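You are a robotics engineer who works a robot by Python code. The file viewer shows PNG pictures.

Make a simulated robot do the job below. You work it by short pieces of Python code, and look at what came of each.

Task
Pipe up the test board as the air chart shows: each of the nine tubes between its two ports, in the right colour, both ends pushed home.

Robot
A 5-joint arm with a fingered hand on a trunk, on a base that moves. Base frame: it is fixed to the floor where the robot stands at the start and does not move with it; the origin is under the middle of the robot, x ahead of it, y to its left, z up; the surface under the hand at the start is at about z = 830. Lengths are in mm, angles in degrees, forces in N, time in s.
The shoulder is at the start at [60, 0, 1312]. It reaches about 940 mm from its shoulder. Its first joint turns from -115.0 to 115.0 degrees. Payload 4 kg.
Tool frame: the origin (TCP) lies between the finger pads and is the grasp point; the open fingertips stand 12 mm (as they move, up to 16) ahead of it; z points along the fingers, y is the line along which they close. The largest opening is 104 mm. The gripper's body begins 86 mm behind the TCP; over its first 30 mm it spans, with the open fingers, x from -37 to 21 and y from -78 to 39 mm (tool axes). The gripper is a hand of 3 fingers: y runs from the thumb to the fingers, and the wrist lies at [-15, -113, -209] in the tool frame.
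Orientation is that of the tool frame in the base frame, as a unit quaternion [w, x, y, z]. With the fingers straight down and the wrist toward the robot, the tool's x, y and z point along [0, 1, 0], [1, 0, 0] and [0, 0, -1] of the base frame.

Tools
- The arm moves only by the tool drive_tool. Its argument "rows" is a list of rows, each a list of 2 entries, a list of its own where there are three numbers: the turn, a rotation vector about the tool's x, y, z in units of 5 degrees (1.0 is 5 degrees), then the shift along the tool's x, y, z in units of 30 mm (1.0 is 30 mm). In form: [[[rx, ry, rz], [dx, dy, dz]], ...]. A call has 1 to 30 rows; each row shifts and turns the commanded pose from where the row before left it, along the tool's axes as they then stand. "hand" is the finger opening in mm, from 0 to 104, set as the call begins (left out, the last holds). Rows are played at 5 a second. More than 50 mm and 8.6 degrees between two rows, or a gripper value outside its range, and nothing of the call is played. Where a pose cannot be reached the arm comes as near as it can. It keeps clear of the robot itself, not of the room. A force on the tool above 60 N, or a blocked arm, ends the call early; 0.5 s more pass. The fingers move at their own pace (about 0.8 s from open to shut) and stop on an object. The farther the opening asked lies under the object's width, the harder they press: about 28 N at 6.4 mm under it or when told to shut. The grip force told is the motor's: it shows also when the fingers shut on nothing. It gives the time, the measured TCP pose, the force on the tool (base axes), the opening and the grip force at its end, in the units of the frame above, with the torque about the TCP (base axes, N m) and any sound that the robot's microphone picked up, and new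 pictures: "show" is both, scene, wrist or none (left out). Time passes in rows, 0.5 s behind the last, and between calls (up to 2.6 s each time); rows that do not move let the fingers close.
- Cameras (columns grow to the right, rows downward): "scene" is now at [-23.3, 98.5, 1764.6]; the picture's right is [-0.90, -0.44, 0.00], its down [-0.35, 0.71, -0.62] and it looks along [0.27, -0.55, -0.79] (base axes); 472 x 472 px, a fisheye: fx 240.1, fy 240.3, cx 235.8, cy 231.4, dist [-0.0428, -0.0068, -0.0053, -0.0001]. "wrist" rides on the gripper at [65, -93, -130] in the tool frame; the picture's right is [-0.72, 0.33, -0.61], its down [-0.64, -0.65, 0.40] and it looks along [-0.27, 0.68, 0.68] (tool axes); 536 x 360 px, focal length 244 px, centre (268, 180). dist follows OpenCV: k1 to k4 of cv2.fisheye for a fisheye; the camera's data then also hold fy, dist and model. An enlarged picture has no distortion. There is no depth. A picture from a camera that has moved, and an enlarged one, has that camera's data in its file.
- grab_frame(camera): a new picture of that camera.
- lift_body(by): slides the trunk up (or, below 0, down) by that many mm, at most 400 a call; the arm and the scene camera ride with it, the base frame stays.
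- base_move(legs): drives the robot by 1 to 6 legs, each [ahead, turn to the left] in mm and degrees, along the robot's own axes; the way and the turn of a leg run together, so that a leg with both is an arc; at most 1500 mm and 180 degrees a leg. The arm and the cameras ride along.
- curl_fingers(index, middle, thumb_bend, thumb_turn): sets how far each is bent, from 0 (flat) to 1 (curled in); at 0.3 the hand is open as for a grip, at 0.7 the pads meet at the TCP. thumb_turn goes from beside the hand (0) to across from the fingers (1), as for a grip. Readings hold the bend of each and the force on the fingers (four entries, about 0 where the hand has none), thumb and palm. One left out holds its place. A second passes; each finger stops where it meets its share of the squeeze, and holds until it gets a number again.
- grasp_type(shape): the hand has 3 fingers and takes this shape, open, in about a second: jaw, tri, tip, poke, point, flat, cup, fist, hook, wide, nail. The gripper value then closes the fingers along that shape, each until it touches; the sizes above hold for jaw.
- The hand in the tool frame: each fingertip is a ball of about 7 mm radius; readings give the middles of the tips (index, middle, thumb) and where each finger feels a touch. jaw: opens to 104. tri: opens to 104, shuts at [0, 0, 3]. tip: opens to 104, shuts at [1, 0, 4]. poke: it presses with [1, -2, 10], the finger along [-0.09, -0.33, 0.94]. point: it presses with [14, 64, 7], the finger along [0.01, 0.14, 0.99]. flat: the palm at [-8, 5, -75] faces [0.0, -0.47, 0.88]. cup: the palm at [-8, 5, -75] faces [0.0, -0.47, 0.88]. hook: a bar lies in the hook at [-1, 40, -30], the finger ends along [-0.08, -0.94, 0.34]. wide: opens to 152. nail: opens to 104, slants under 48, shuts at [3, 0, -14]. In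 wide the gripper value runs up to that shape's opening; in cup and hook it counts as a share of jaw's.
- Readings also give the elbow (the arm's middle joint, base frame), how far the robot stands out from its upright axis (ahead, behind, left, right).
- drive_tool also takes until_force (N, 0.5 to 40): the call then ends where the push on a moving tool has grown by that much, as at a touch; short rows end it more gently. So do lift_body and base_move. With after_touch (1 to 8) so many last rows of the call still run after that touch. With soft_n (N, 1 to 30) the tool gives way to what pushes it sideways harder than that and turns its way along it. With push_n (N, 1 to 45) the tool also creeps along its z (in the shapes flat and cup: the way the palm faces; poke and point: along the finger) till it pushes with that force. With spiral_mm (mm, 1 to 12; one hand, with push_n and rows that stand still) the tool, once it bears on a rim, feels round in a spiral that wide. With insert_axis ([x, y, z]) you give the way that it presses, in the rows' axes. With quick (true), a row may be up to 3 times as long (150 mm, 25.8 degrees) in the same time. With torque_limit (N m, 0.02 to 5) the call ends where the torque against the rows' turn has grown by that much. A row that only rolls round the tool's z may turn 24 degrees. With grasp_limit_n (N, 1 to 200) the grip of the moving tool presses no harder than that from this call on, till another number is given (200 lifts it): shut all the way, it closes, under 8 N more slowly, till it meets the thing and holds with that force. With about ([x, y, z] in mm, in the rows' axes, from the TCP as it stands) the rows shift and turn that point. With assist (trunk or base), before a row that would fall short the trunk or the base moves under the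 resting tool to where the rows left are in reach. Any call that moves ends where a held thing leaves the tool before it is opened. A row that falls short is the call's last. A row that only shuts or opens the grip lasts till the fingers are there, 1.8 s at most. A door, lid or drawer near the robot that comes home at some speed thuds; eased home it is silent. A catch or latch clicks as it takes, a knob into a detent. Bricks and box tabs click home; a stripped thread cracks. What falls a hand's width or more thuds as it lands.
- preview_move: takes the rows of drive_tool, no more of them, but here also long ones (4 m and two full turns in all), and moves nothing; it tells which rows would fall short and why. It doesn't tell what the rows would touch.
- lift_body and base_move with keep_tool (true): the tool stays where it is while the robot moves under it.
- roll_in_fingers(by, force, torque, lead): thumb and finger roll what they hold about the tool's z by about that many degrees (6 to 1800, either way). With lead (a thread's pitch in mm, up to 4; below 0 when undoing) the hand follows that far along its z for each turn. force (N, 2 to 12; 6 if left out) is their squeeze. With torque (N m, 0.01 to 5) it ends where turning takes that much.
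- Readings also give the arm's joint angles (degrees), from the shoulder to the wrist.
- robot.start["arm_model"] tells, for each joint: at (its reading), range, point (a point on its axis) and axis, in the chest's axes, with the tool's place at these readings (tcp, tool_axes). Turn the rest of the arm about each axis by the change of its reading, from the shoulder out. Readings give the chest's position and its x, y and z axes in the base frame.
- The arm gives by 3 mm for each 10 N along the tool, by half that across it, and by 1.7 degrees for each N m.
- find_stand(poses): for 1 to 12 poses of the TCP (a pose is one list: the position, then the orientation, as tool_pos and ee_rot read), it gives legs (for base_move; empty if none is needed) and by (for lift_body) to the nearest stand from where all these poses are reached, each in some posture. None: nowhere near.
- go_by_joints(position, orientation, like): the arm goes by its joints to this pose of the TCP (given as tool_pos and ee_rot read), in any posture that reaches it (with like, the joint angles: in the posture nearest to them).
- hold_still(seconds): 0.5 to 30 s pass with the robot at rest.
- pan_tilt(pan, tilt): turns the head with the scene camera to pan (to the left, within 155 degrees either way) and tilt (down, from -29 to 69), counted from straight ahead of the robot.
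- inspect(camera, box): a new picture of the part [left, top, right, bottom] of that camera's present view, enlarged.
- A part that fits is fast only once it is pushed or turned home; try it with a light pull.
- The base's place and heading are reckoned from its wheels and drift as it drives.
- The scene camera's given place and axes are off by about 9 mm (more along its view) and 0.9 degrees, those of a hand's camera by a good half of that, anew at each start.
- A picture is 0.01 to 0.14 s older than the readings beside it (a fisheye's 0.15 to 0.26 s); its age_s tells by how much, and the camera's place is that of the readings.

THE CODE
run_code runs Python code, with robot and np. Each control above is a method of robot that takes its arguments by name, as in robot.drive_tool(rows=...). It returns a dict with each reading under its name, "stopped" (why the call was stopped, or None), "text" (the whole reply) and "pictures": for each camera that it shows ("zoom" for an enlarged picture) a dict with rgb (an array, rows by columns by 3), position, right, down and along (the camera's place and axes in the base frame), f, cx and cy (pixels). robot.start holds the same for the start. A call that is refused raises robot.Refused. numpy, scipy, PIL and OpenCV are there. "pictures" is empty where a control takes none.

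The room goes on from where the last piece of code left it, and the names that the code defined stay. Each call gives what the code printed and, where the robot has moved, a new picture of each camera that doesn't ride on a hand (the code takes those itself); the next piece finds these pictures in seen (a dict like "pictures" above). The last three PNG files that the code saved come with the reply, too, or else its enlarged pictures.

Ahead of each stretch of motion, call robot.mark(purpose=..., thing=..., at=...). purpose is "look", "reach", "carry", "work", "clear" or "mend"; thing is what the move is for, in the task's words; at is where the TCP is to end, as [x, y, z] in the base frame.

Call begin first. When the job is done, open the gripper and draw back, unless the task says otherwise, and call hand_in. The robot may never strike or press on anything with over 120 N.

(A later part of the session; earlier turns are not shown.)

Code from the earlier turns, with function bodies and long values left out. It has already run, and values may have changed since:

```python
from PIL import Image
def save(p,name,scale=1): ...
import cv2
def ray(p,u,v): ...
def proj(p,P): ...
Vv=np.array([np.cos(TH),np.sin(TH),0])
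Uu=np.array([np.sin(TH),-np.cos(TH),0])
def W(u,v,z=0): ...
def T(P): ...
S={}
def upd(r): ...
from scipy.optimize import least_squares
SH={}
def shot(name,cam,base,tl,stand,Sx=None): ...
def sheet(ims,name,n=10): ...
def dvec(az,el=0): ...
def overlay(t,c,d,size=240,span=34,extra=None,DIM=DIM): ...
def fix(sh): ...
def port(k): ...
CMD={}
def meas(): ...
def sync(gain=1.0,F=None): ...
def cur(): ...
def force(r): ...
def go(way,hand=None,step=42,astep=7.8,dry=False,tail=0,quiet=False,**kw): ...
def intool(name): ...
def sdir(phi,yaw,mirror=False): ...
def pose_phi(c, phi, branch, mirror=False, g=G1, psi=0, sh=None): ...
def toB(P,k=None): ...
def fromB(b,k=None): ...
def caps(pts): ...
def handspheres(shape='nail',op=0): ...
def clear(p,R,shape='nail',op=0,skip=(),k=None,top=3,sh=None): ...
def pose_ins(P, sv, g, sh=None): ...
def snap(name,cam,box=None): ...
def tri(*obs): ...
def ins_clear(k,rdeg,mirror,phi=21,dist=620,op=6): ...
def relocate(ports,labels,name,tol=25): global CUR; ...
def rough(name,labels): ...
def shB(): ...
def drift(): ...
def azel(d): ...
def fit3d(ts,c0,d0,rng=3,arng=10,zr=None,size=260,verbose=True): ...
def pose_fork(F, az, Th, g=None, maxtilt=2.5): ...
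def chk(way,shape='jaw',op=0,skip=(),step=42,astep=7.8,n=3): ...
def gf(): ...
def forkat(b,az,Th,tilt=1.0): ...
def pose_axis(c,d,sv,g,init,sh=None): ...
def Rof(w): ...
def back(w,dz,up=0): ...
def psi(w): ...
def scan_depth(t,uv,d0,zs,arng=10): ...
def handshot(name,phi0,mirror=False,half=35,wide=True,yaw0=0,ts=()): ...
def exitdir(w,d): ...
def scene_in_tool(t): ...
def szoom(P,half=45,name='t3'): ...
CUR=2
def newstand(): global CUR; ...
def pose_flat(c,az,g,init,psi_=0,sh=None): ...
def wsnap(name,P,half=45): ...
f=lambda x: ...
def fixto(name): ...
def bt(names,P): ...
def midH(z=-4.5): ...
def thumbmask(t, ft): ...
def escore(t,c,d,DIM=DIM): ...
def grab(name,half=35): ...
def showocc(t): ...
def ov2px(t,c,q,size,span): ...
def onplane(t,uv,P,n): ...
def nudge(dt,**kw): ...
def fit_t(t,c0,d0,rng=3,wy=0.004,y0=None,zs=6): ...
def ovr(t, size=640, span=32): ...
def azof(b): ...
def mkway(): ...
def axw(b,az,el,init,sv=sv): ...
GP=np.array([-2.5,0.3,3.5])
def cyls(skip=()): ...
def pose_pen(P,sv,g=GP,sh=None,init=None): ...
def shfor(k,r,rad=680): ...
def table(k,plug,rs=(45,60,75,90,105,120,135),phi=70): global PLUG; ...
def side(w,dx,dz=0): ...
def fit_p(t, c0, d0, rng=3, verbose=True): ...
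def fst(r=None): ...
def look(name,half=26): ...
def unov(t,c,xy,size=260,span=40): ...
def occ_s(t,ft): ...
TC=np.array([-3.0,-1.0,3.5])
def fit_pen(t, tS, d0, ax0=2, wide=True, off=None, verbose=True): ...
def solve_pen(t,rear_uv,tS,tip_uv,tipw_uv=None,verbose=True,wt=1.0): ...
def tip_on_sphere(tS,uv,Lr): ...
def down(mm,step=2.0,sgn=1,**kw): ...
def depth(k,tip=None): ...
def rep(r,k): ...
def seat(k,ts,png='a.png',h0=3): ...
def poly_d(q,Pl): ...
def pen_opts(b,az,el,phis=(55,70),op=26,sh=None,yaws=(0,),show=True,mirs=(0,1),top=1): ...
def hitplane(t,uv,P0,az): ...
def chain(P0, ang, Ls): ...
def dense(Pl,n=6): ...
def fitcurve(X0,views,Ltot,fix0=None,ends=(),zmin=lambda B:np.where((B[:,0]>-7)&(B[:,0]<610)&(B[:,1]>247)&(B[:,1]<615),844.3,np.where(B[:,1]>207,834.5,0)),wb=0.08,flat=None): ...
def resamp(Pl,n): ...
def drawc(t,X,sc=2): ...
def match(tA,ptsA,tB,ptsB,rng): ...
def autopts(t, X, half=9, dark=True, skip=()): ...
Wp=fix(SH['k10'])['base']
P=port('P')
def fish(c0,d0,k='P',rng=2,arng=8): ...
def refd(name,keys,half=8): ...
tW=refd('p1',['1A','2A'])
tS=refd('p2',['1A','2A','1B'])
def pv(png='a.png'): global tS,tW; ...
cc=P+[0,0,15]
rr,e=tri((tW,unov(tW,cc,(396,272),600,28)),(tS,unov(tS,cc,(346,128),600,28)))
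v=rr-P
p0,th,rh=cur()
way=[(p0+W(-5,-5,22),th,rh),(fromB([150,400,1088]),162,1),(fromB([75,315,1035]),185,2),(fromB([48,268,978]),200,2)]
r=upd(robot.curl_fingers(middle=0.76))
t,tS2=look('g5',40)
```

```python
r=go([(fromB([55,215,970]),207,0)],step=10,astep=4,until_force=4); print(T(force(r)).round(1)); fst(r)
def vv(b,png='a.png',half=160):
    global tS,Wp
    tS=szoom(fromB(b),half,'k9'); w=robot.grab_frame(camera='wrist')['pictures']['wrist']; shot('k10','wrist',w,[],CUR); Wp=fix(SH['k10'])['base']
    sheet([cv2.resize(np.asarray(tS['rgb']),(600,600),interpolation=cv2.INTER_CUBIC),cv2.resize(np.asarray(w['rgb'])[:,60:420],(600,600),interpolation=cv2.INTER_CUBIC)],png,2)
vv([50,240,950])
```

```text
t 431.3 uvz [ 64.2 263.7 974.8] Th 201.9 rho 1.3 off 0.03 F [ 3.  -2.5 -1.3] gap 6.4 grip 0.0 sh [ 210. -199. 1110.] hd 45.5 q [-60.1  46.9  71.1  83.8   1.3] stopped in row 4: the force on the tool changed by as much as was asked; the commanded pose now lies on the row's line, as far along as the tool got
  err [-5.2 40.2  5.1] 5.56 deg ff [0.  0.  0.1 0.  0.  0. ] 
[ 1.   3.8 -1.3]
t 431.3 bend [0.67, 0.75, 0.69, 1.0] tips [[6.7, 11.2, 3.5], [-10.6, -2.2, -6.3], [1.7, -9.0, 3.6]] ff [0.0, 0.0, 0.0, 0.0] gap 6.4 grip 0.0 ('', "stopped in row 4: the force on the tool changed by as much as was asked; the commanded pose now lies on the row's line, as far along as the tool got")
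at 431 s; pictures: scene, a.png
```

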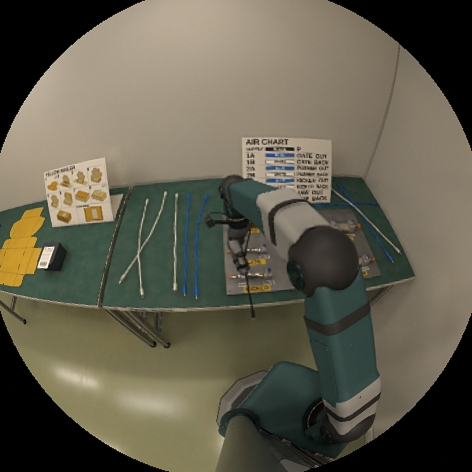

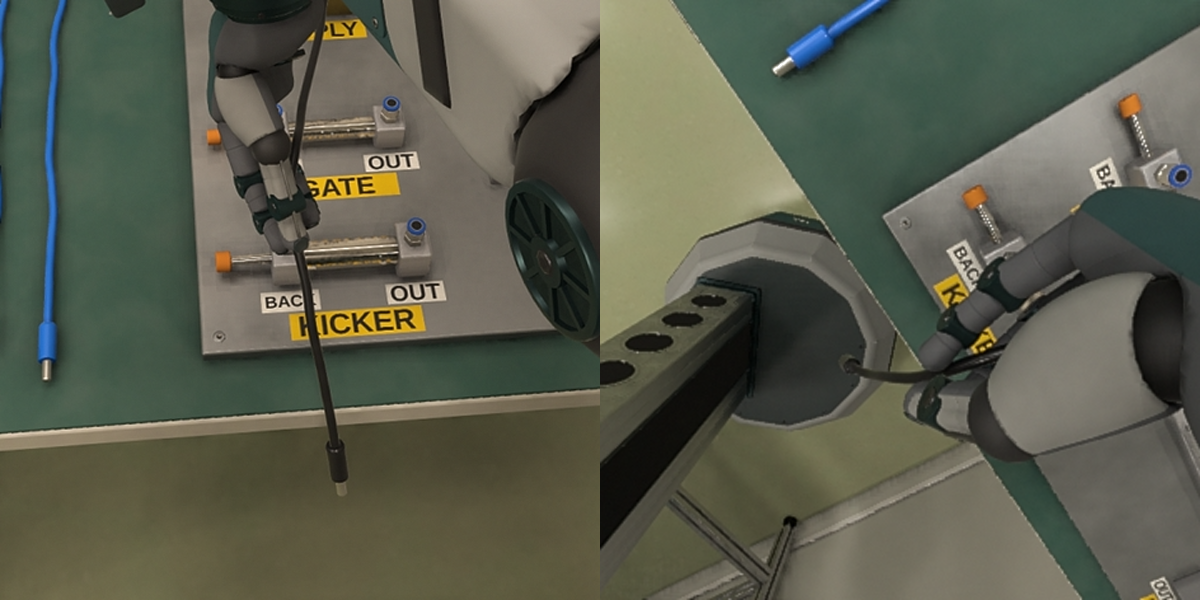

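```python
r=upd(robot.curl_fingers(index=0.60)); fst(r); print(T(force(r)).round(1))
r=upd(robot.hold_still(seconds=0.6)); print(T(force(r)).round(1))
t,tS2=look('g5',45)
sheet([overlay(x,GP+[0,0,0],None,600,sp) for x,sp in ((t,45),(tS2,40))],'a.png',2)
```

```text
t 432.3 bend [0.6, 0.76, 0.69, 1.0] tips [[5.3, 20.1, 4.7], [-10.4, -3.3, -7.1], [1.7, -9.0, 3.6]] ff [0.0, 0.0, 0.1, 0.0] gap 14.9 grip 0.0 ('', None)
[ 1.   2.9 -0.4]
[ 0.4  2.2 -0.4]
at 433 s; pictures: scene, a.png
```

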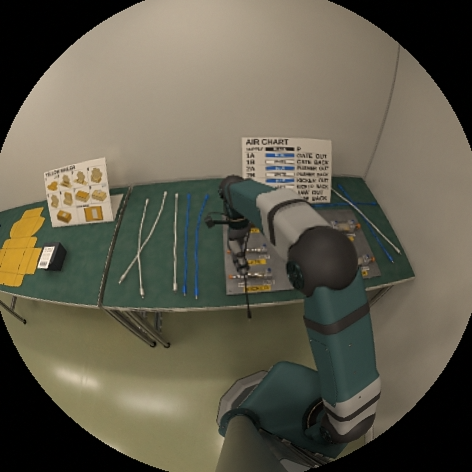

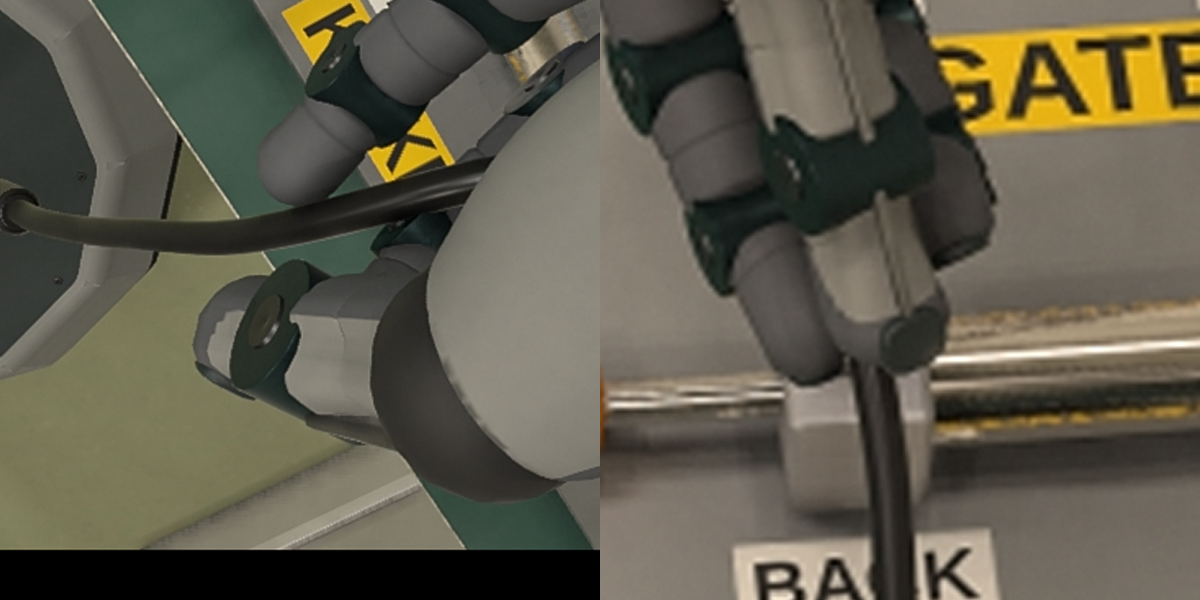

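```python
sync(1,np.array(force(r)))
way=[(fromB([52,240,952]),212,0),(fromB([58,190,940]),217,-2)]
chk(way,'jaw',6)
r=go(way,step=9,astep=3.5,until_force=3.5); print(T(force(r)).round(1)); fst(r)
vv([55,220,930])
```

```text
4 rows; least [(43.5, 'middle-KB', 1), (44.3, 'palm-KB', 2), (46.7, 'palm-KB', 3)] IK bad [] q end [-62.  51.  77.  89.  -2.]
t 436.7 uvz [ 70.6 197.3 940.9] Th 217.1 rho -1.9 off 0.09 F [ 0.5  0.  -0.7] gap 14.8 grip 0.0 sh [ 210. -200. 1110.] hd 45.5 q [-61.8  51.   76.7  89.4  -2. ] None
  err [-0.6 -0.6  1.1] 0.09 deg ff [0. 0. 0. 0. 0. 0.] 
[-0.2  0.5 -0.7]
t 436.7 bend [0.6, 0.76, 0.69, 1.0] tips [[5.3, 20.1, 4.7], [-10.4, -3.3, -7.1], [2.0, -8.8, 2.9]] ff [0.0, 0.0, 0.0, 0.0] gap 14.8 grip 0.0 ('', None)
at 437 s; pictures: scene, a.png
```

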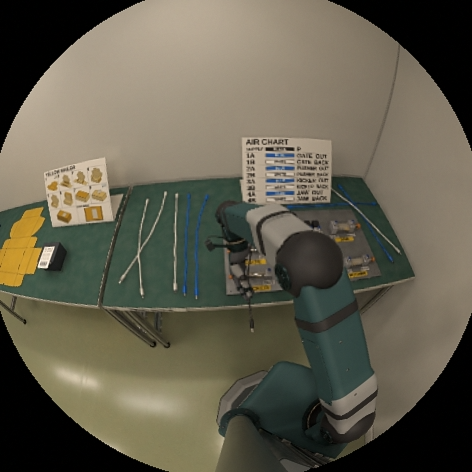

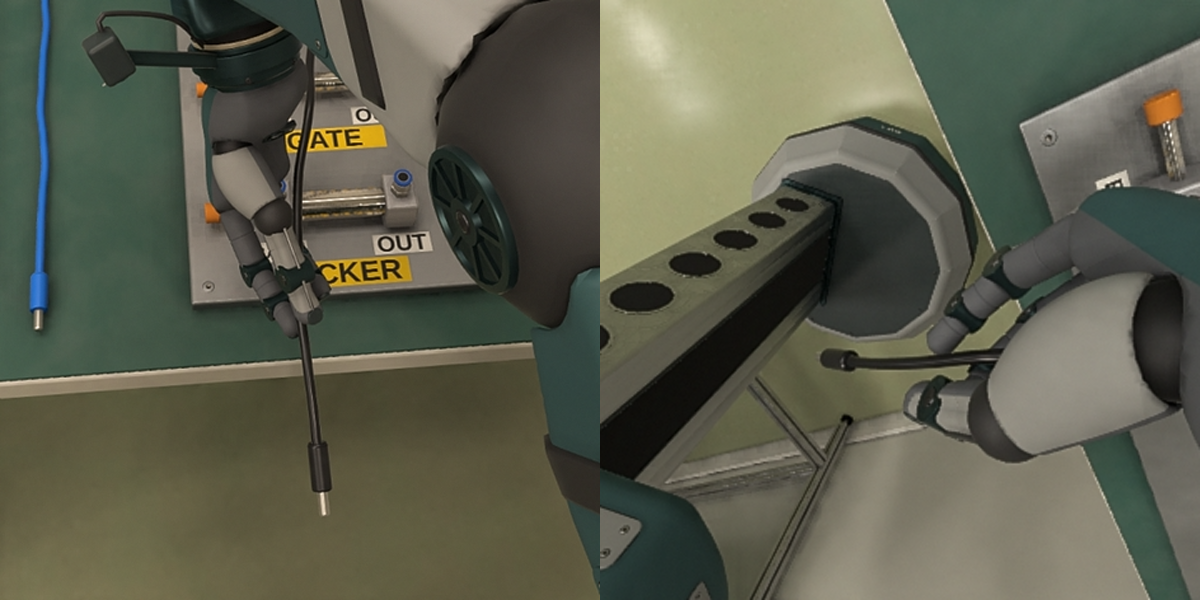

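```python
k=472/600; p,R=meas()
c1,e=tri((tS,np.array((319,467))*k),(Wp,np.array((238,360))*0.6+[60,0])); print(toB(c1).round(0),e,'tool',(R.T@(c1-p)).round(1))
r=upd(robot.curl_fingers(index=0.62,middle=0.64,thumb_bend=0.60)); fst(r)
vv([55,190,930],half=120)
```

```text
[ 58. 116. 899.] [0.1, 0.1] tool [23.9 22.1 77.7]
t 437.7 bend [0.62, 0.64, 0.6, 1.0] tips [[6.4, 18.5, 3.9], [-10.9, 13.9, 3.7], [0.8, -20.7, 3.3]] ff [0.0, 0.1, 0.0, 0.0] gap 24.1 grip 0.1 ('', None)
at 438 s; pictures: scene, a.png
```

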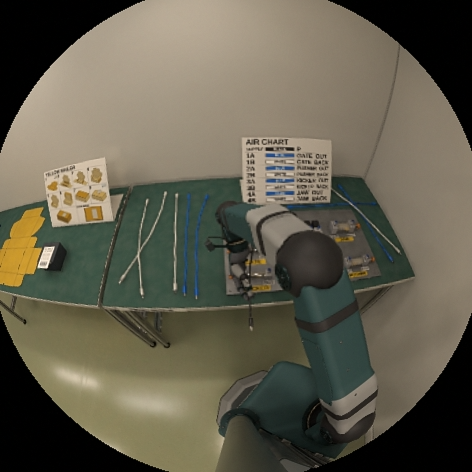

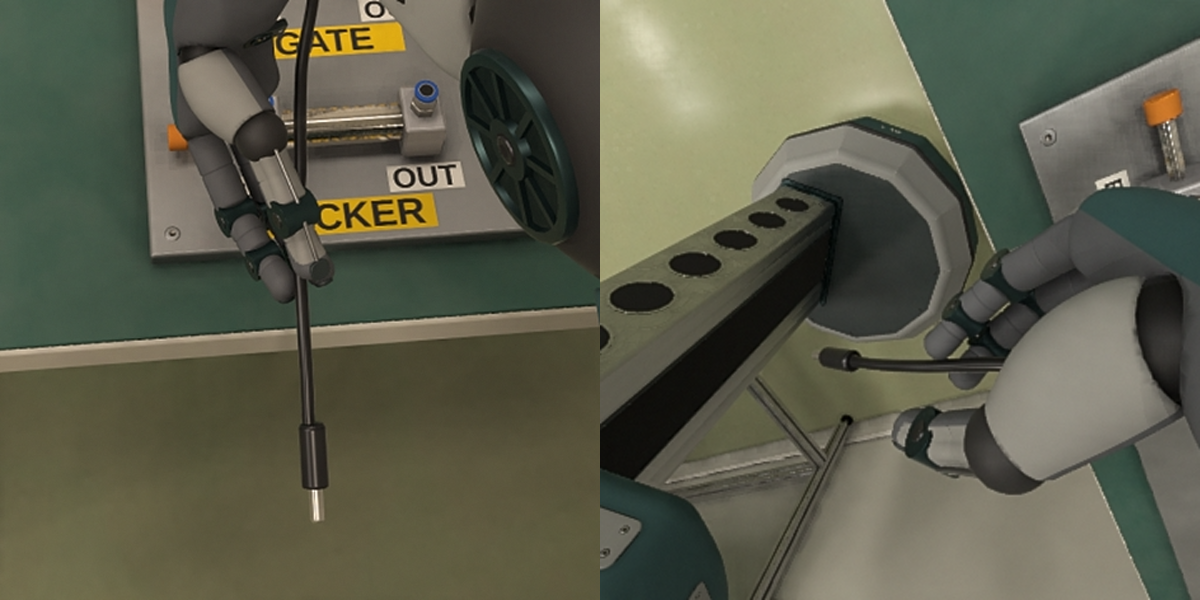

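```python
p0,th,rh=cur(); r=go([(p0+dvec(268)*62+[0,0,-2],th+1,rh)],step=14,until_force=3); print(T(force(r)).round(1)); fst(r)
p,R=meas(); c0=p+R@np.array([3,10,22.])
tW=wsnap('h7',c0,40); tS=szoom(c0,45,'h8'); sheet([overlay(x,c0,None,600,45) for x in (tW,tS)],'a.png',2)
```

```text
t 440.8 uvz [ 69.6 135.5 939.1] Th 218.1 rho -2.2 off -0.06 F [ 0.4 -0.4  0.3] gap 24.2 grip 0.4 sh [ 210. -200. 1110.] hd 45.5 q [-65.1  43.5  92.1  82.4  -2.1] None
  err [ 0.3 -0.6  1. ] 0.17 deg ff [0.1 0.1 0.  0.  0.1 0. ] 
[0.2 0.5 0.3]
t 440.8 bend [0.62, 0.64, 0.6, 1.0] tips [[6.4, 18.5, 3.9], [-11.1, 15.1, 4.1], [0.8, -20.7, 3.3]] ff [0.1, 0.1, 0.1, 0.0] gap 24.2 grip 0.4 ('', None)
at 441 s; pictures: scene, a.png
```

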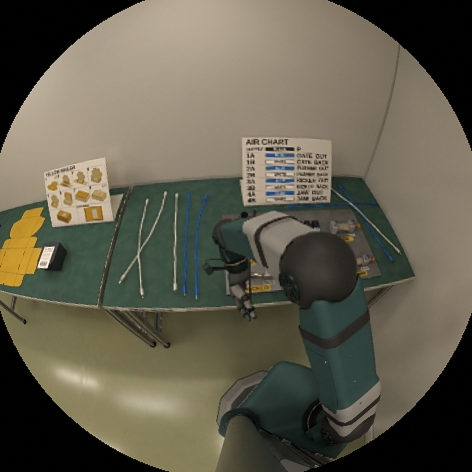

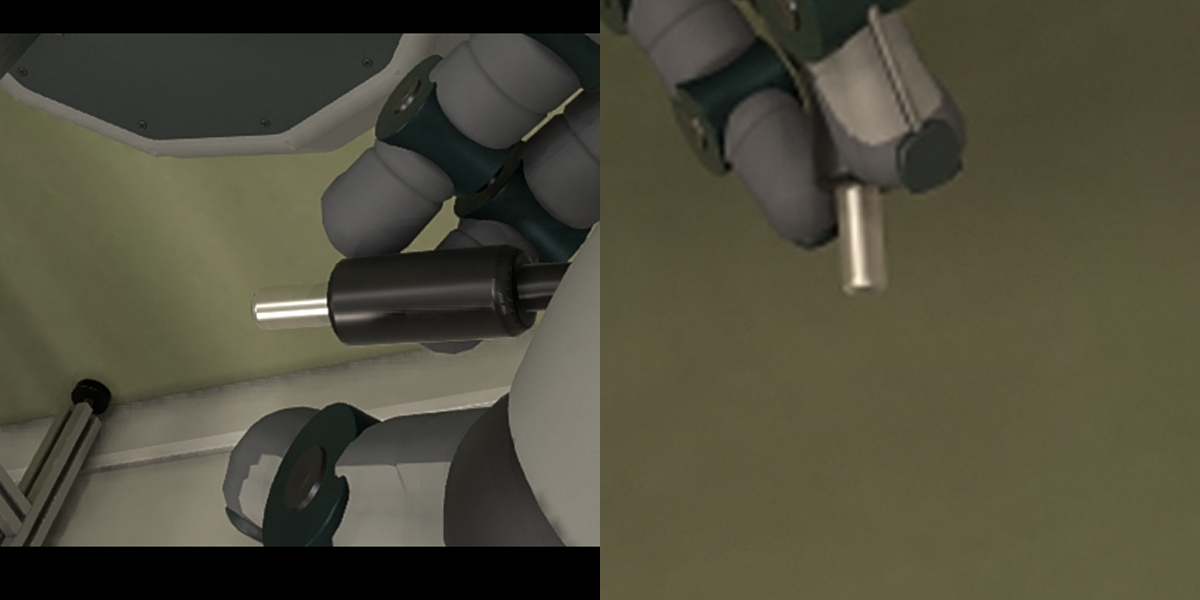

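```python
tp,e=tri((tW,unov(tW,c0,(258,309),600,45)),(tS,unov(tS,c0,(264,288),600,45))); fr,e2=tri((tW,unov(tW,c0,(345,302),600,45)),(tS,unov(tS,c0,(257,184),600,45)))
print((R.T@(tp-p)).round(1),e,(R.T@(fr-p)).round(1),e2,np.linalg.norm(tp-fr))
d0=(tp-fr)/np.linalg.norm(tp-fr); tS['occ']=occ_s(scene_in_tool(tS),S['fingertips'])
c,d,ims=fit3d([tW,tS],tp-26*d0,d0,rng=2,arng=8,size=400); sheet(ims,'a.png',2); print('in tool',(R.T@(c-p)).round(1),(R.T@d).round(2))
```

```text
[ 9.1  1.9 18.3] [0.5, 0.5] [3.  3.5 6.2] [0.4, 0.4] 13.634174539867958
B [ 56.8 133.6 936.2] az,el [-91.7 -10.1] scores [np.float64(0.65), np.float64(0.47)]
in tool [-2.   4.8 -5.2] [ 0.4  -0.05  0.92]
at 441 s; pictures: a.png
```

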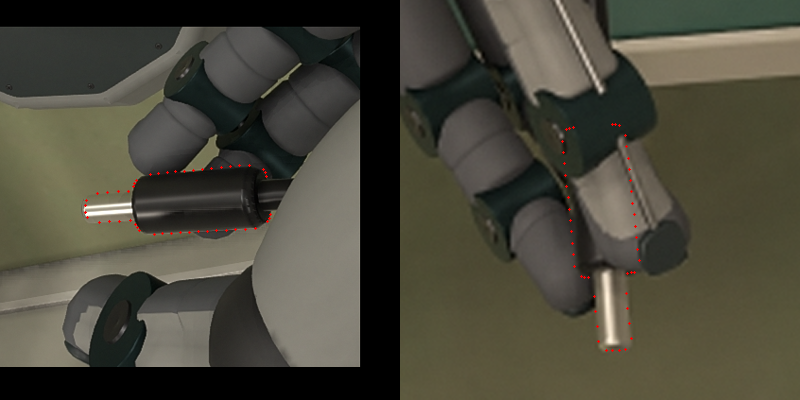

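```python
r=upd(robot.curl_fingers(index=0.712,middle=0.712,thumb_bend=0.693)); fst(r); print(T(force(r)).round(1))
t,tS=look('g5',30)
sheet([overlay(x,GP+[0,0,3],None,600,30) for x in (t,tS)],'a.png',2)
```

```text
t 442.4 bend [0.69, 0.71, 0.7, 1.0] tips [[6.9, 6.7, 3.2], [-9.7, 5.8, 1.9], [-0.1, -11.7, 3.9]] ff [8.8, 3.6, 11.6, 0.0] gap 5.1 grip 12.1 ([[3.9, 2.9, 4.8], [-6.6, 2.6, 1.2], [0.6, -6.9, 3.6]], None)
[ 0.   0.  -0.1]
at 443 s; pictures: scene, a.png
```

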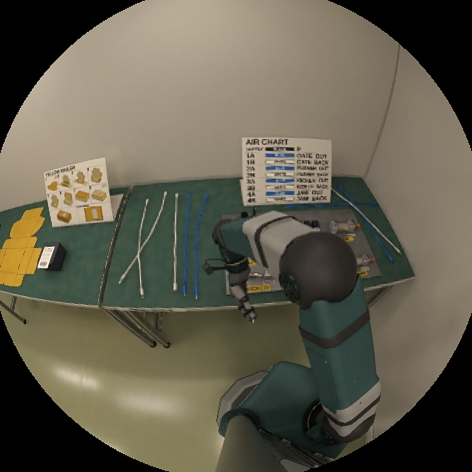

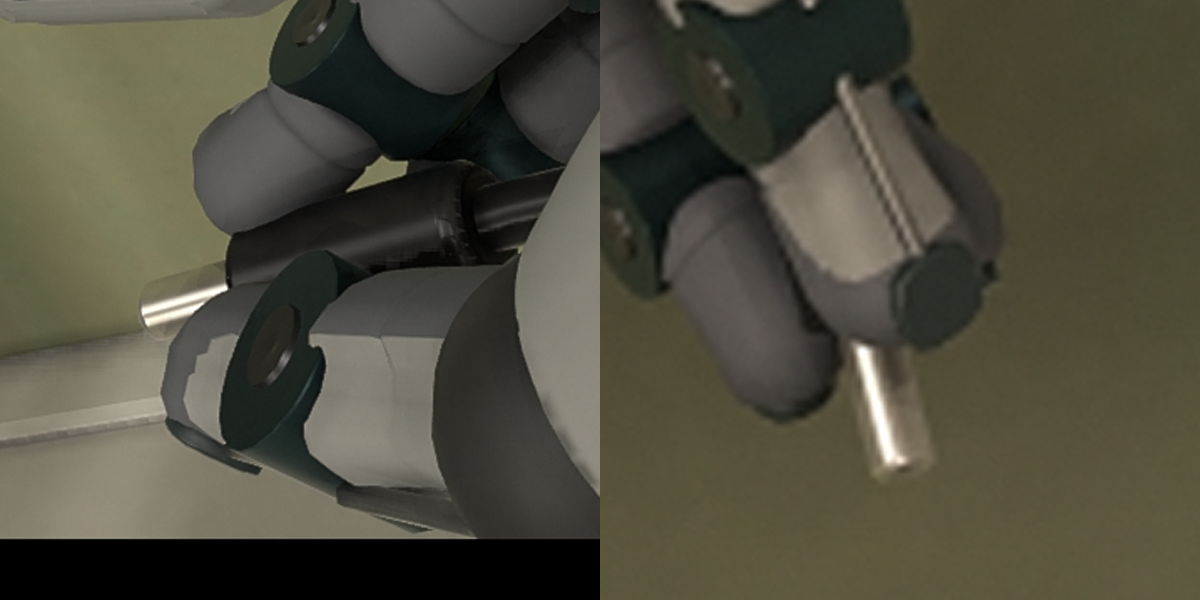

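```python
g0=GP+[0,0,3]
def solve2(t,tS,tipw,tips,rearw,verbose=True):
    def off(tt,uv,P): d=ray(tt,*uv); v=P-tt['position']; return v-d*(v@d)
    def f(x):
        d=np.r_[x[3:5],1]; d/=np.linalg.norm(d); c=x[:3]; v=TC-c; r=[(v-d*(v@d))/2.0]
        if rearw is not None: r.append(off(t,rearw,c-12.2*d)/0.5)
        if tips is not None: r.append(off(tS,tips,c+26*d)/0.8)
        if tipw is not None: r.append(off(t,tipw,c+26*d)/0.3)
        return np.concatenate(r)
    r=least_squares(f,np.r_[TC,0.2,0]); c=r.x[:3]; d=np.r_[r.x[3:5],1]; d/=np.linalg.norm(d)
    if verbose: print('c',c.round(1),'d',d.round(2),'tip',(c+d*26).round(1),'cost %.1f'%r.cost)
    return c,d
cT,dT=solve2(t,tS,unov(t,g0,(150,311),600,30),unov(tS,g0,(303,470),600,30),unov(t,g0,(474,208),600,30))
cT2,dT2,ims=fit3d([t,tS],cT,dT,rng=1,arng=3,size=450,verbose=False); print(cT2.round(1),dT2.round(2),(cT2+26*dT2).round(1)); sheet([overlay(t,cT,dT,450,30),overlay(tS,cT,dT,450,30)]+ims,'a.png',2)
wI=pose_pen(port('P')+[0,0,12],dT,cT+26*dT,init=(138,-20)); print(wI[1:],toB(wI[0]))
wE=pose_pen(port('P')+[0,0,-7],dT,cT+26*dT,init=(138,-20)); print(clear(wE[0],Rof(wE),'jaw',-8,skip=('P',)))
way=[(fromB([85,230,975]),196,-5),(fromB([150,345,985]),168,-12),(fromB([205,440,950]),wI[1]+6,wI[2]),wI]
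chk(way,'jaw',-8)
```

```text
c [-0.6  1.8 -4.9] d [ 0.24 -0.18  0.95] tip [ 5.6 -2.9 19.9] cost 3.0
[-0.6 -0.6 -6.6] [ 0.17 -0.15  0.97] [ 3.8 -4.6 18.7]
(np.float64(130.71285906177468), np.float64(-18.216967560451245)) [227.12935297 459.74821764 909.52878587]
[('middle-solen', 6.4), ('middle-valves', 7.0), ('middle-1A', 10.3)]
13 rows; least [(13.2, 'middle-1A', 12), (30.6, 'middle-1A', 11), (66.0, 'middle-1A', 10)] IK bad [] q end [-41.  42.  98.  -9. -18.]
at 443 s; pictures: a.png
```

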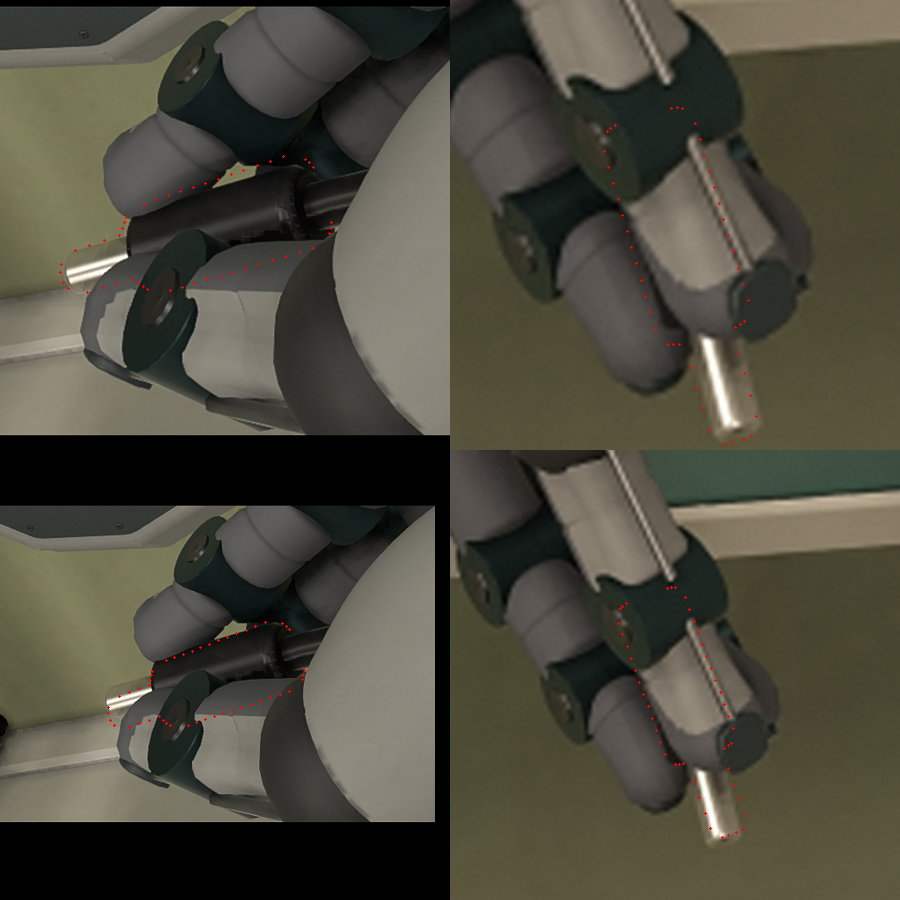

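```python
tipT=np.array([4.8,-3.5,19.5]); dT=np.array([0.2,-0.16,0.966]); dT/=np.linalg.norm(dT); cT=tipT-26*dT
wI=pose_pen(port('P')+[0,0,12],dT,tipT,init=(138,-20))
way=[(fromB([85,230,975]),196,-5),(fromB([150,345,985]),168,-12),(fromB([205,440,950]),wI[1]+6,wI[2]),wI]
robot.mark(purpose='carry',thing='black tube',at=[float(x) for x in wI[0]-[0,0,19]])
r=go(way,step=40); fst(r)
t,tS=look('g7',30); p,R=meas(); Pp=R.T@(port('P')-p); print('tip-port',T(R@(tipT-Pp)).round(1))
sheet([overlay(t,tipT,None,600,26,extra=[(tipT,3),(Pp,0.5),(cT-12.2*dT,0.5)]),overlay(tS,tipT,None,600,26,extra=[(tipT,3),(Pp,0.5)])],'a.png',2)
```

```text
t 445.7 uvz [249.1 464.6 907.6] Th 132.6 rho -15.6 off 0.02 F [-0.2 -0.5  0.6] gap 5.2 grip 13.0 sh [ 210. -200. 1110.] hd 45.5 q [-40.6  42.   96.7  -6.1 -15.7] None
  err [ 1.3  0.2 -1.1] 0.20 deg ff [ 9.6  4.4  0.   0.  11.6  0. ] [[4.7, 3.9, 5.5], [-6.6, 3.9, 0.5], [0.5, -4.8, 3.9]]
t 445.7 bend [0.68, 0.71, 0.69, 1.0] tips [[6.8, 7.5, 5.1], [-10.4, 5.6, 2.5], [-0.3, -9.4, 3.0]] ff [9.6, 4.4, 11.6, 0.0] gap 5.2 grip 13.0 ([[4.7, 3.9, 5.5], [-6.6, 3.9, 0.5], [0.5, -4.8, 3.9]], None)
tip-port [ 1.3  0.2 10.9]
at 447 s; pictures: scene, a.png
```

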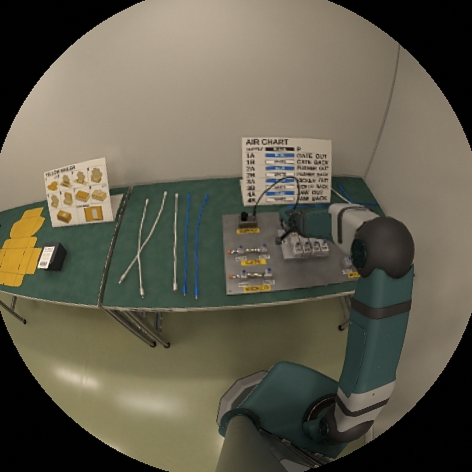

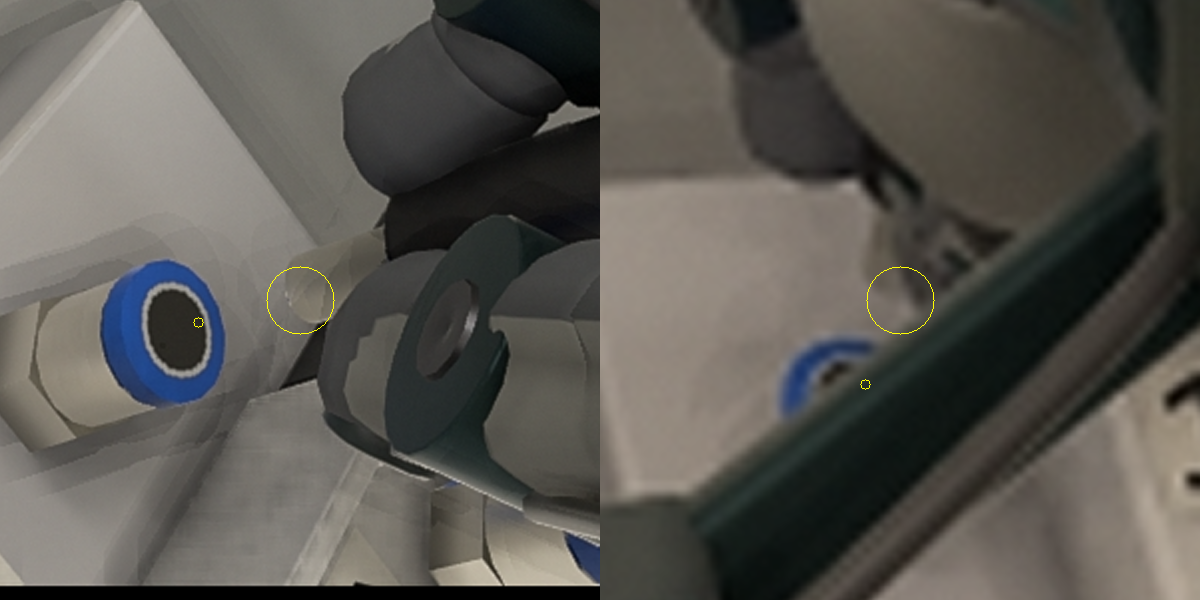

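```python
def locate(prior,sig,obs,Rw=None):
    # point in the tool frame from a prior (sig along u,v,z of the table) and rays
    A=np.array([Uu,Vv,[0,0,1.]])@(meas()[1] if Rw is None else Rw)
    def f(x):
        r=[A@(x-prior)/np.array(sig)]
        for tt,uv,s in obs: d=ray(tt,*uv); v=x-tt['position']; r.append((v-d*(v@d))/s)
        return np.concatenate(r)
    return least_squares(f,prior).x
Pm=locate(Pp,(2,2,0.8),[(t,unov(t,tipT,(177,329),600,26),0.3),(tS,unov(tS,tipT,(244,389),600,26),1.0)])
tm=locate(tipT,(1.5,1.5,0.8),[(t,unov(t,tipT,(297,290),600,26),0.3)])
print('port shift',T(R@(Pm-Pp)).round(1),'tip',tm.round(1),'tip-port',T(R@(tm-Pm)).round(1),'view',azel(R@ray(t,*proj(t,tipT))))
```

```text
port shift [-1.2 -1.8 -0.3] tip [ 5.4 -3.  19.5] tip-port [ 1.7  2.4 11.3] view (np.float64(59.13102792012921), np.float64(-40.11360422623746))
at 447 s; pictures: none, as the robot has not moved
```

```python
sync(); p0,th,rh=cur(); tipT=tm; cT=tipT-26*dT
r=go([(p0+W(-1.7,-2.4,-9),th,rh)],step=5)
t=grab('g8',30); p,R=meas(); Pp=R.T@(port('P')-p)
Image.fromarray(overlay(t,tipT,None,700,18,extra=[(tipT,0.3),(Pp,0.5),(tipT-R.T@[0,0,2.3],0.15)])).save('a.png'); print(T(R@(tipT-Pp)).round(1))
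```

```text
t 451.1 uvz [247.5 462.7 897.8] Th 132.4 rho -15.5 off -0.02 F [-0.2 -0.1 -0.4] gap 5.3 grip 13.5 sh [ 210. -200. 1110.] hd 45.5 q [-40.7  42.7  97.3  -7.5 -15.6] None
  err [ 0.2  0.2 -0.3] 0.18 deg ff [10.9  5.4  0.   0.1 11.2  0. ] [[3.9, 5.6, 4.9], [-6.0, 5.3, 2.1], [0.8, -4.7, 2.7]]
[-1.  -1.6  1.6]
at 452 s; pictures: scene, a.png
```

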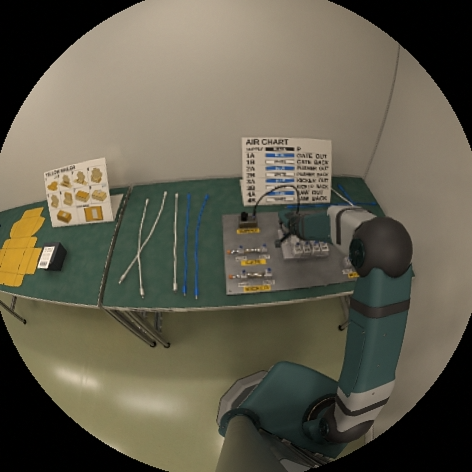

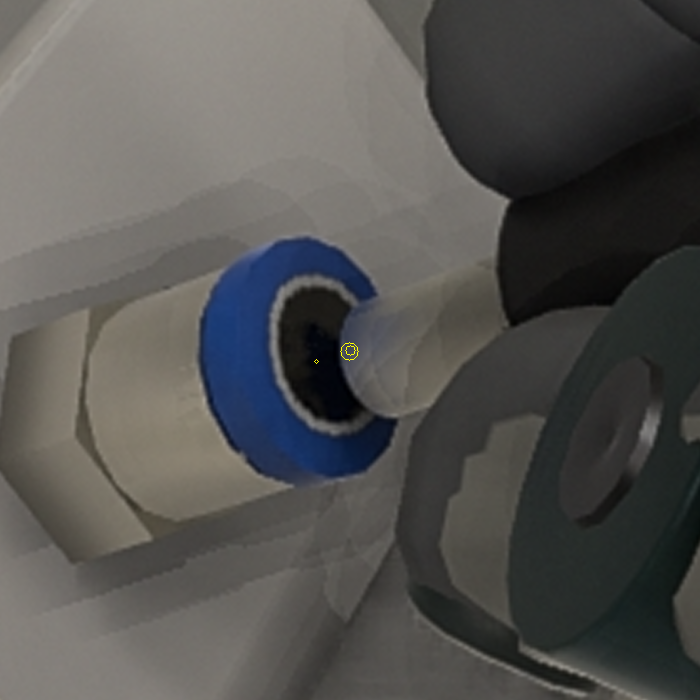

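```python
robot.mark(purpose='work',thing='black tube',at=[float(x) for x in CMD['p']-[0,0,10]])
p0,th,rh=cur(); r=go([(p0+W(-1.1,-0.15,-1),th,rh)],step=5,quiet=True)
r=down(11,1.5,until_force=6); fst(r); print('tip-port',depth('P'),'F',T(force(r)).round(1))
t=grab('g8',30); p,R=meas(); Pp=R.T@(port('P')-p)
Image.fromarray(overlay(t,tipT,None,700,22,extra=[(tipT,0.3),(Pp,0.5)])).save('a.png')
```

```text
t 454.5 bend [0.73, 0.71, 0.69, 1.0] tips [[5.5, -0.3, 0.7], [-11.2, 4.6, 1.8], [-2.5, -9.3, 2.2]] ff [0.0, 0.0, 0.1, 0.0] gap 0.1 grip 0.1 ('', 'stopped in row 4: the held thing left the tool; the commanded pose is now the measured one')
tip-port [-3.2 -2.8 -1.8] F [ 0.1 -0.3  0.1]
at 454 s; pictures: scene, a.png
```

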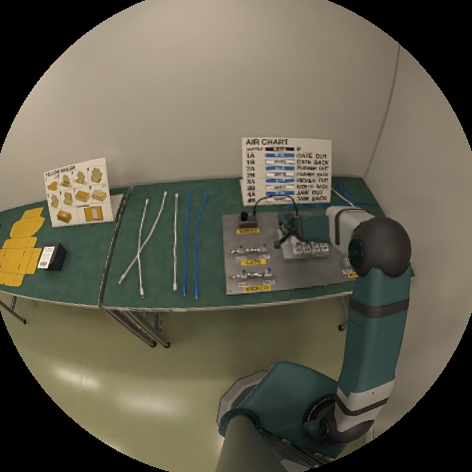

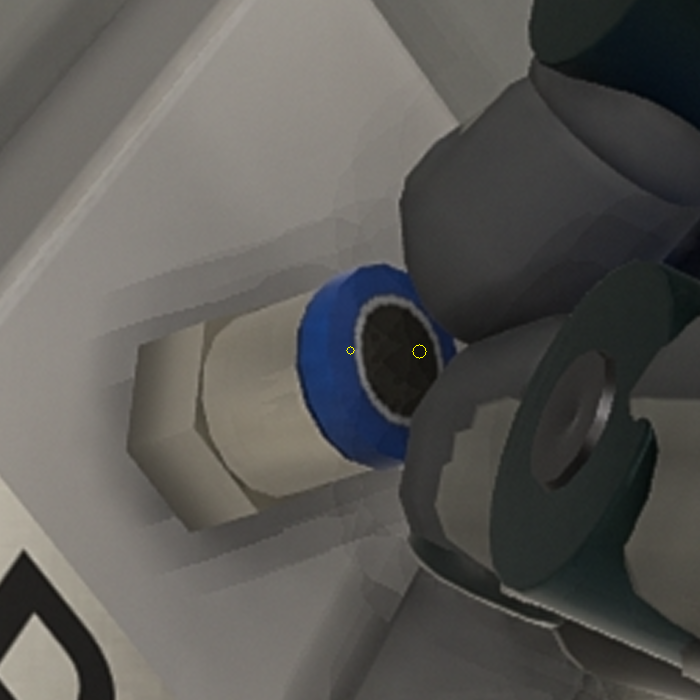

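```python
sync(); tS=szoom(fromB([230,510,930]),150,'k9'); save(tS,'a.png',2); w=robot.grab_frame(camera='wrist')['pictures']['wrist']; shot('k10','wrist',w,[],CUR); save(w,'b.png',1.8)
```

```text
at 454 s; pictures: a.png, b.png
```

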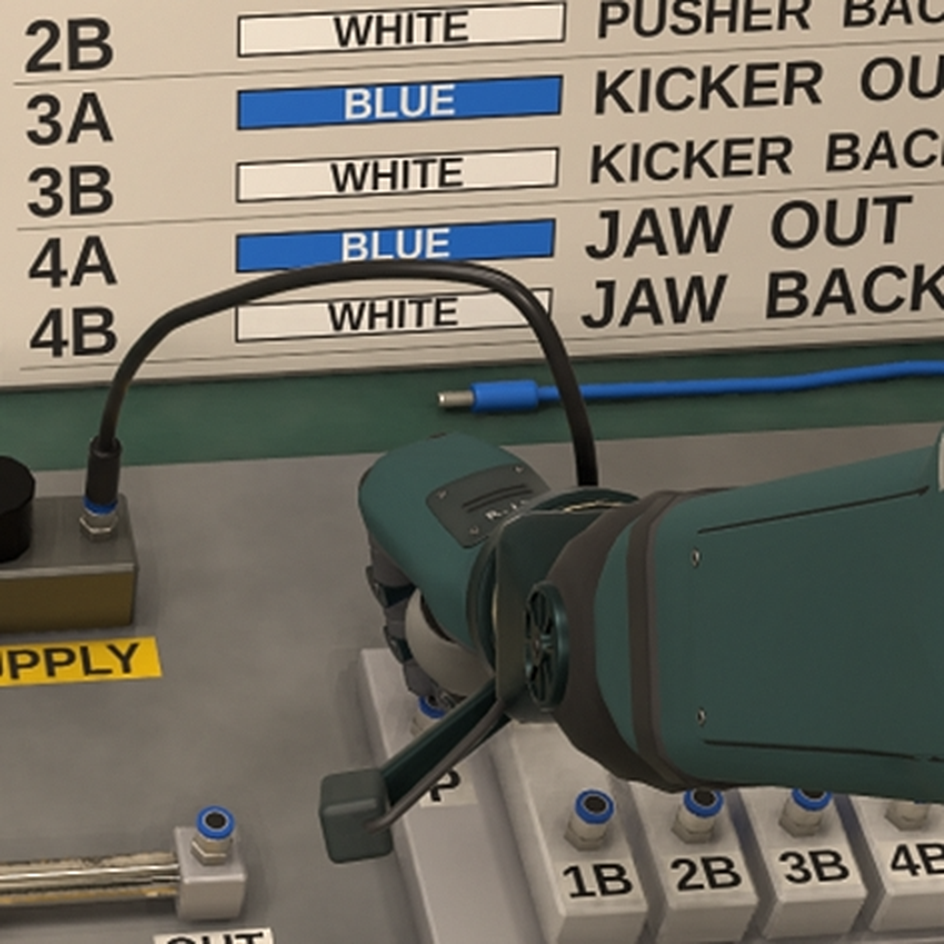

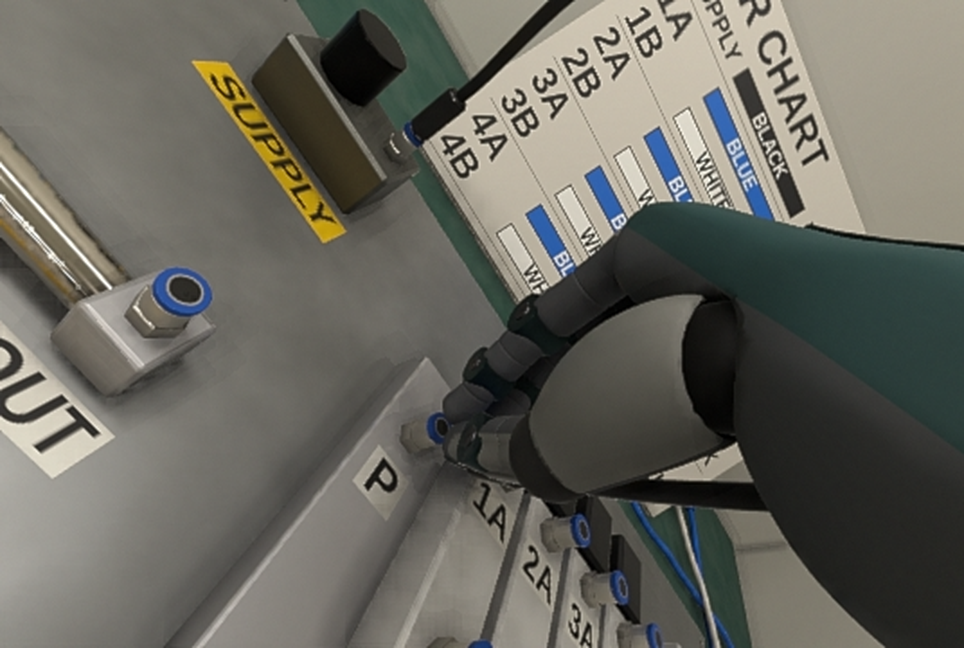

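```python
Wp=fix(SH['k10'])['base']
sp=np.array([(104,440),(112,400),(135,355),(170,320),(240,288),(320,272),(400,269),(470,275),(515,293),(550,335),(575,390),(586,440),(589,482)])/2
wq=np.array([(463,92),(500,68),(540,30),(565,2),(758,497),(700,494),(650,491),(615,489)])/1.8
C=fromB(np.array([(119.5,550.8,892.4),(119.5,550.8,918),(125,548,960),(160,540,1000),(220,530,1020),(280,510,1010),(305,495,970),(295,485,925),(280,480,900)]))
X=fitcurve(resamp(C,20),[(tS,sp),(Wp,wq)],479,fix0=np.array([port('SUPPLY'),port('SUPPLY')+[0,0,25.2]]),wb=0.06)
print(toB(X).round(0).tolist())
Image.fromarray(drawc(tS,X,1.5)).save('a.png'); Image.fromarray(drawc(Wp,dense(X,2),1.6)).save('b.png')
```

```text
cost 3.4
[[120.0, 551.0, 892.0], [119.0, 551.0, 918.0], [120.0, 549.0, 943.0], [120.0, 538.0, 966.0], [121.0, 525.0, 987.0], [128.0, 514.0, 1009.0], [140.0, 504.0, 1029.0], [157.0, 494.0, 1044.0], [176.0, 483.0, 1056.0], [196.0, 470.0, 1066.0], [213.0, 453.0, 1073.0], [223.0, 430.0, 1069.0], [227.0, 408.0, 1058.0], [225.0, 389.0, 1042.0], [214.0, 375.0, 1024.0], [198.0, 367.0, 1006.0], [182.0, 360.0, 988.0], [167.0, 352.0, 969.0], [152.0, 345.0, 950.0], [138.0, 337.0, 931.0]]
at 454 s; pictures: a.png, b.png
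```

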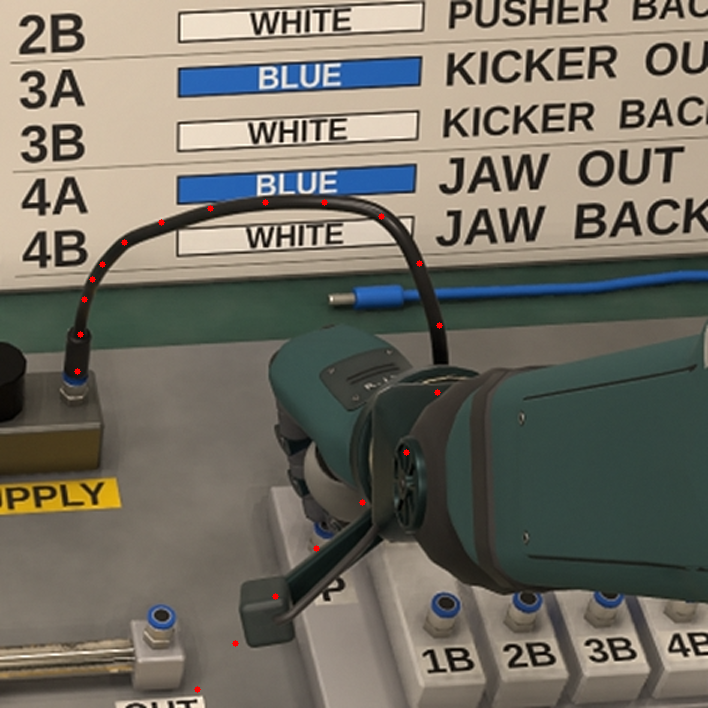

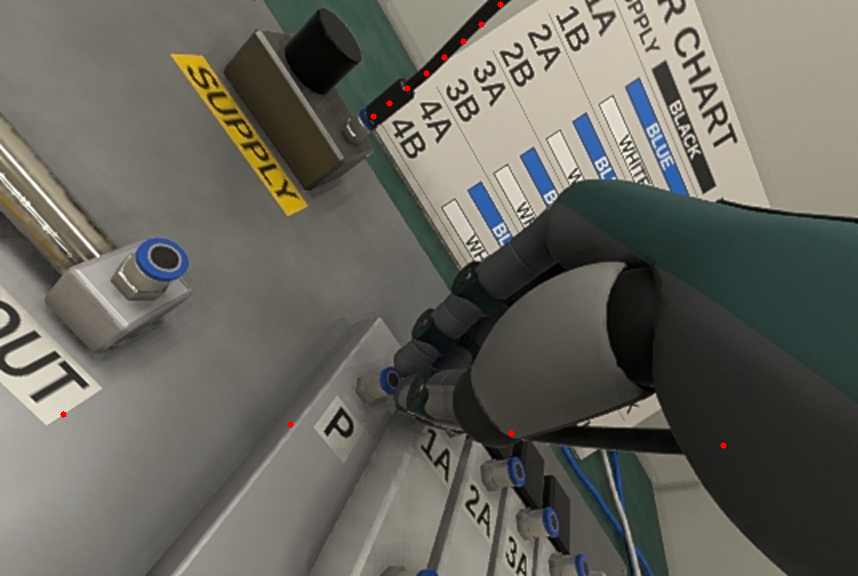

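```python
robot.mark(purpose='mend',thing='black tube free end',at=[float(x) for x in CMD['p']+W(-45,-12,40)])
p0,th,rh=cur(); way=[(p0+W(-14,-4,14),th,rh),(p0+W(-45,-12,40),th+4,rh+8)]; chk(way,'jaw',16)
r=go(way,step=14,hand=30)
tS=szoom(fromB([230,510,930]),150,'k9'); save(tS,'a.png',2); w=robot.grab_frame(camera='wrist')['pictures']['wrist']; shot('k10','wrist',w,[],CUR); save(w,'b.png',1.8)
```

```text
2 rows; least [(41.6, 'middle-P', 0), (51.0, 'thumb-GO', 1)] IK bad [] q end [-44.  38.  97.   2.  -8.]
t 456.2 uvz [200.9 448.9 935.2] Th 136.5 rho -7.6 off -0.12 F [-0.4 -0.4  0. ] gap 27.9 grip 0.1 sh [ 210. -200. 1110.] hd 45.5 q [-44.2  37.6  97.5   1.4  -7.6] None
  err [1.1 0.2 0. ] 0.15 deg ff [0.1 0.  0.  0.1 0.1 0. ]
at 456 s; pictures: scene, a.png, b.png
```

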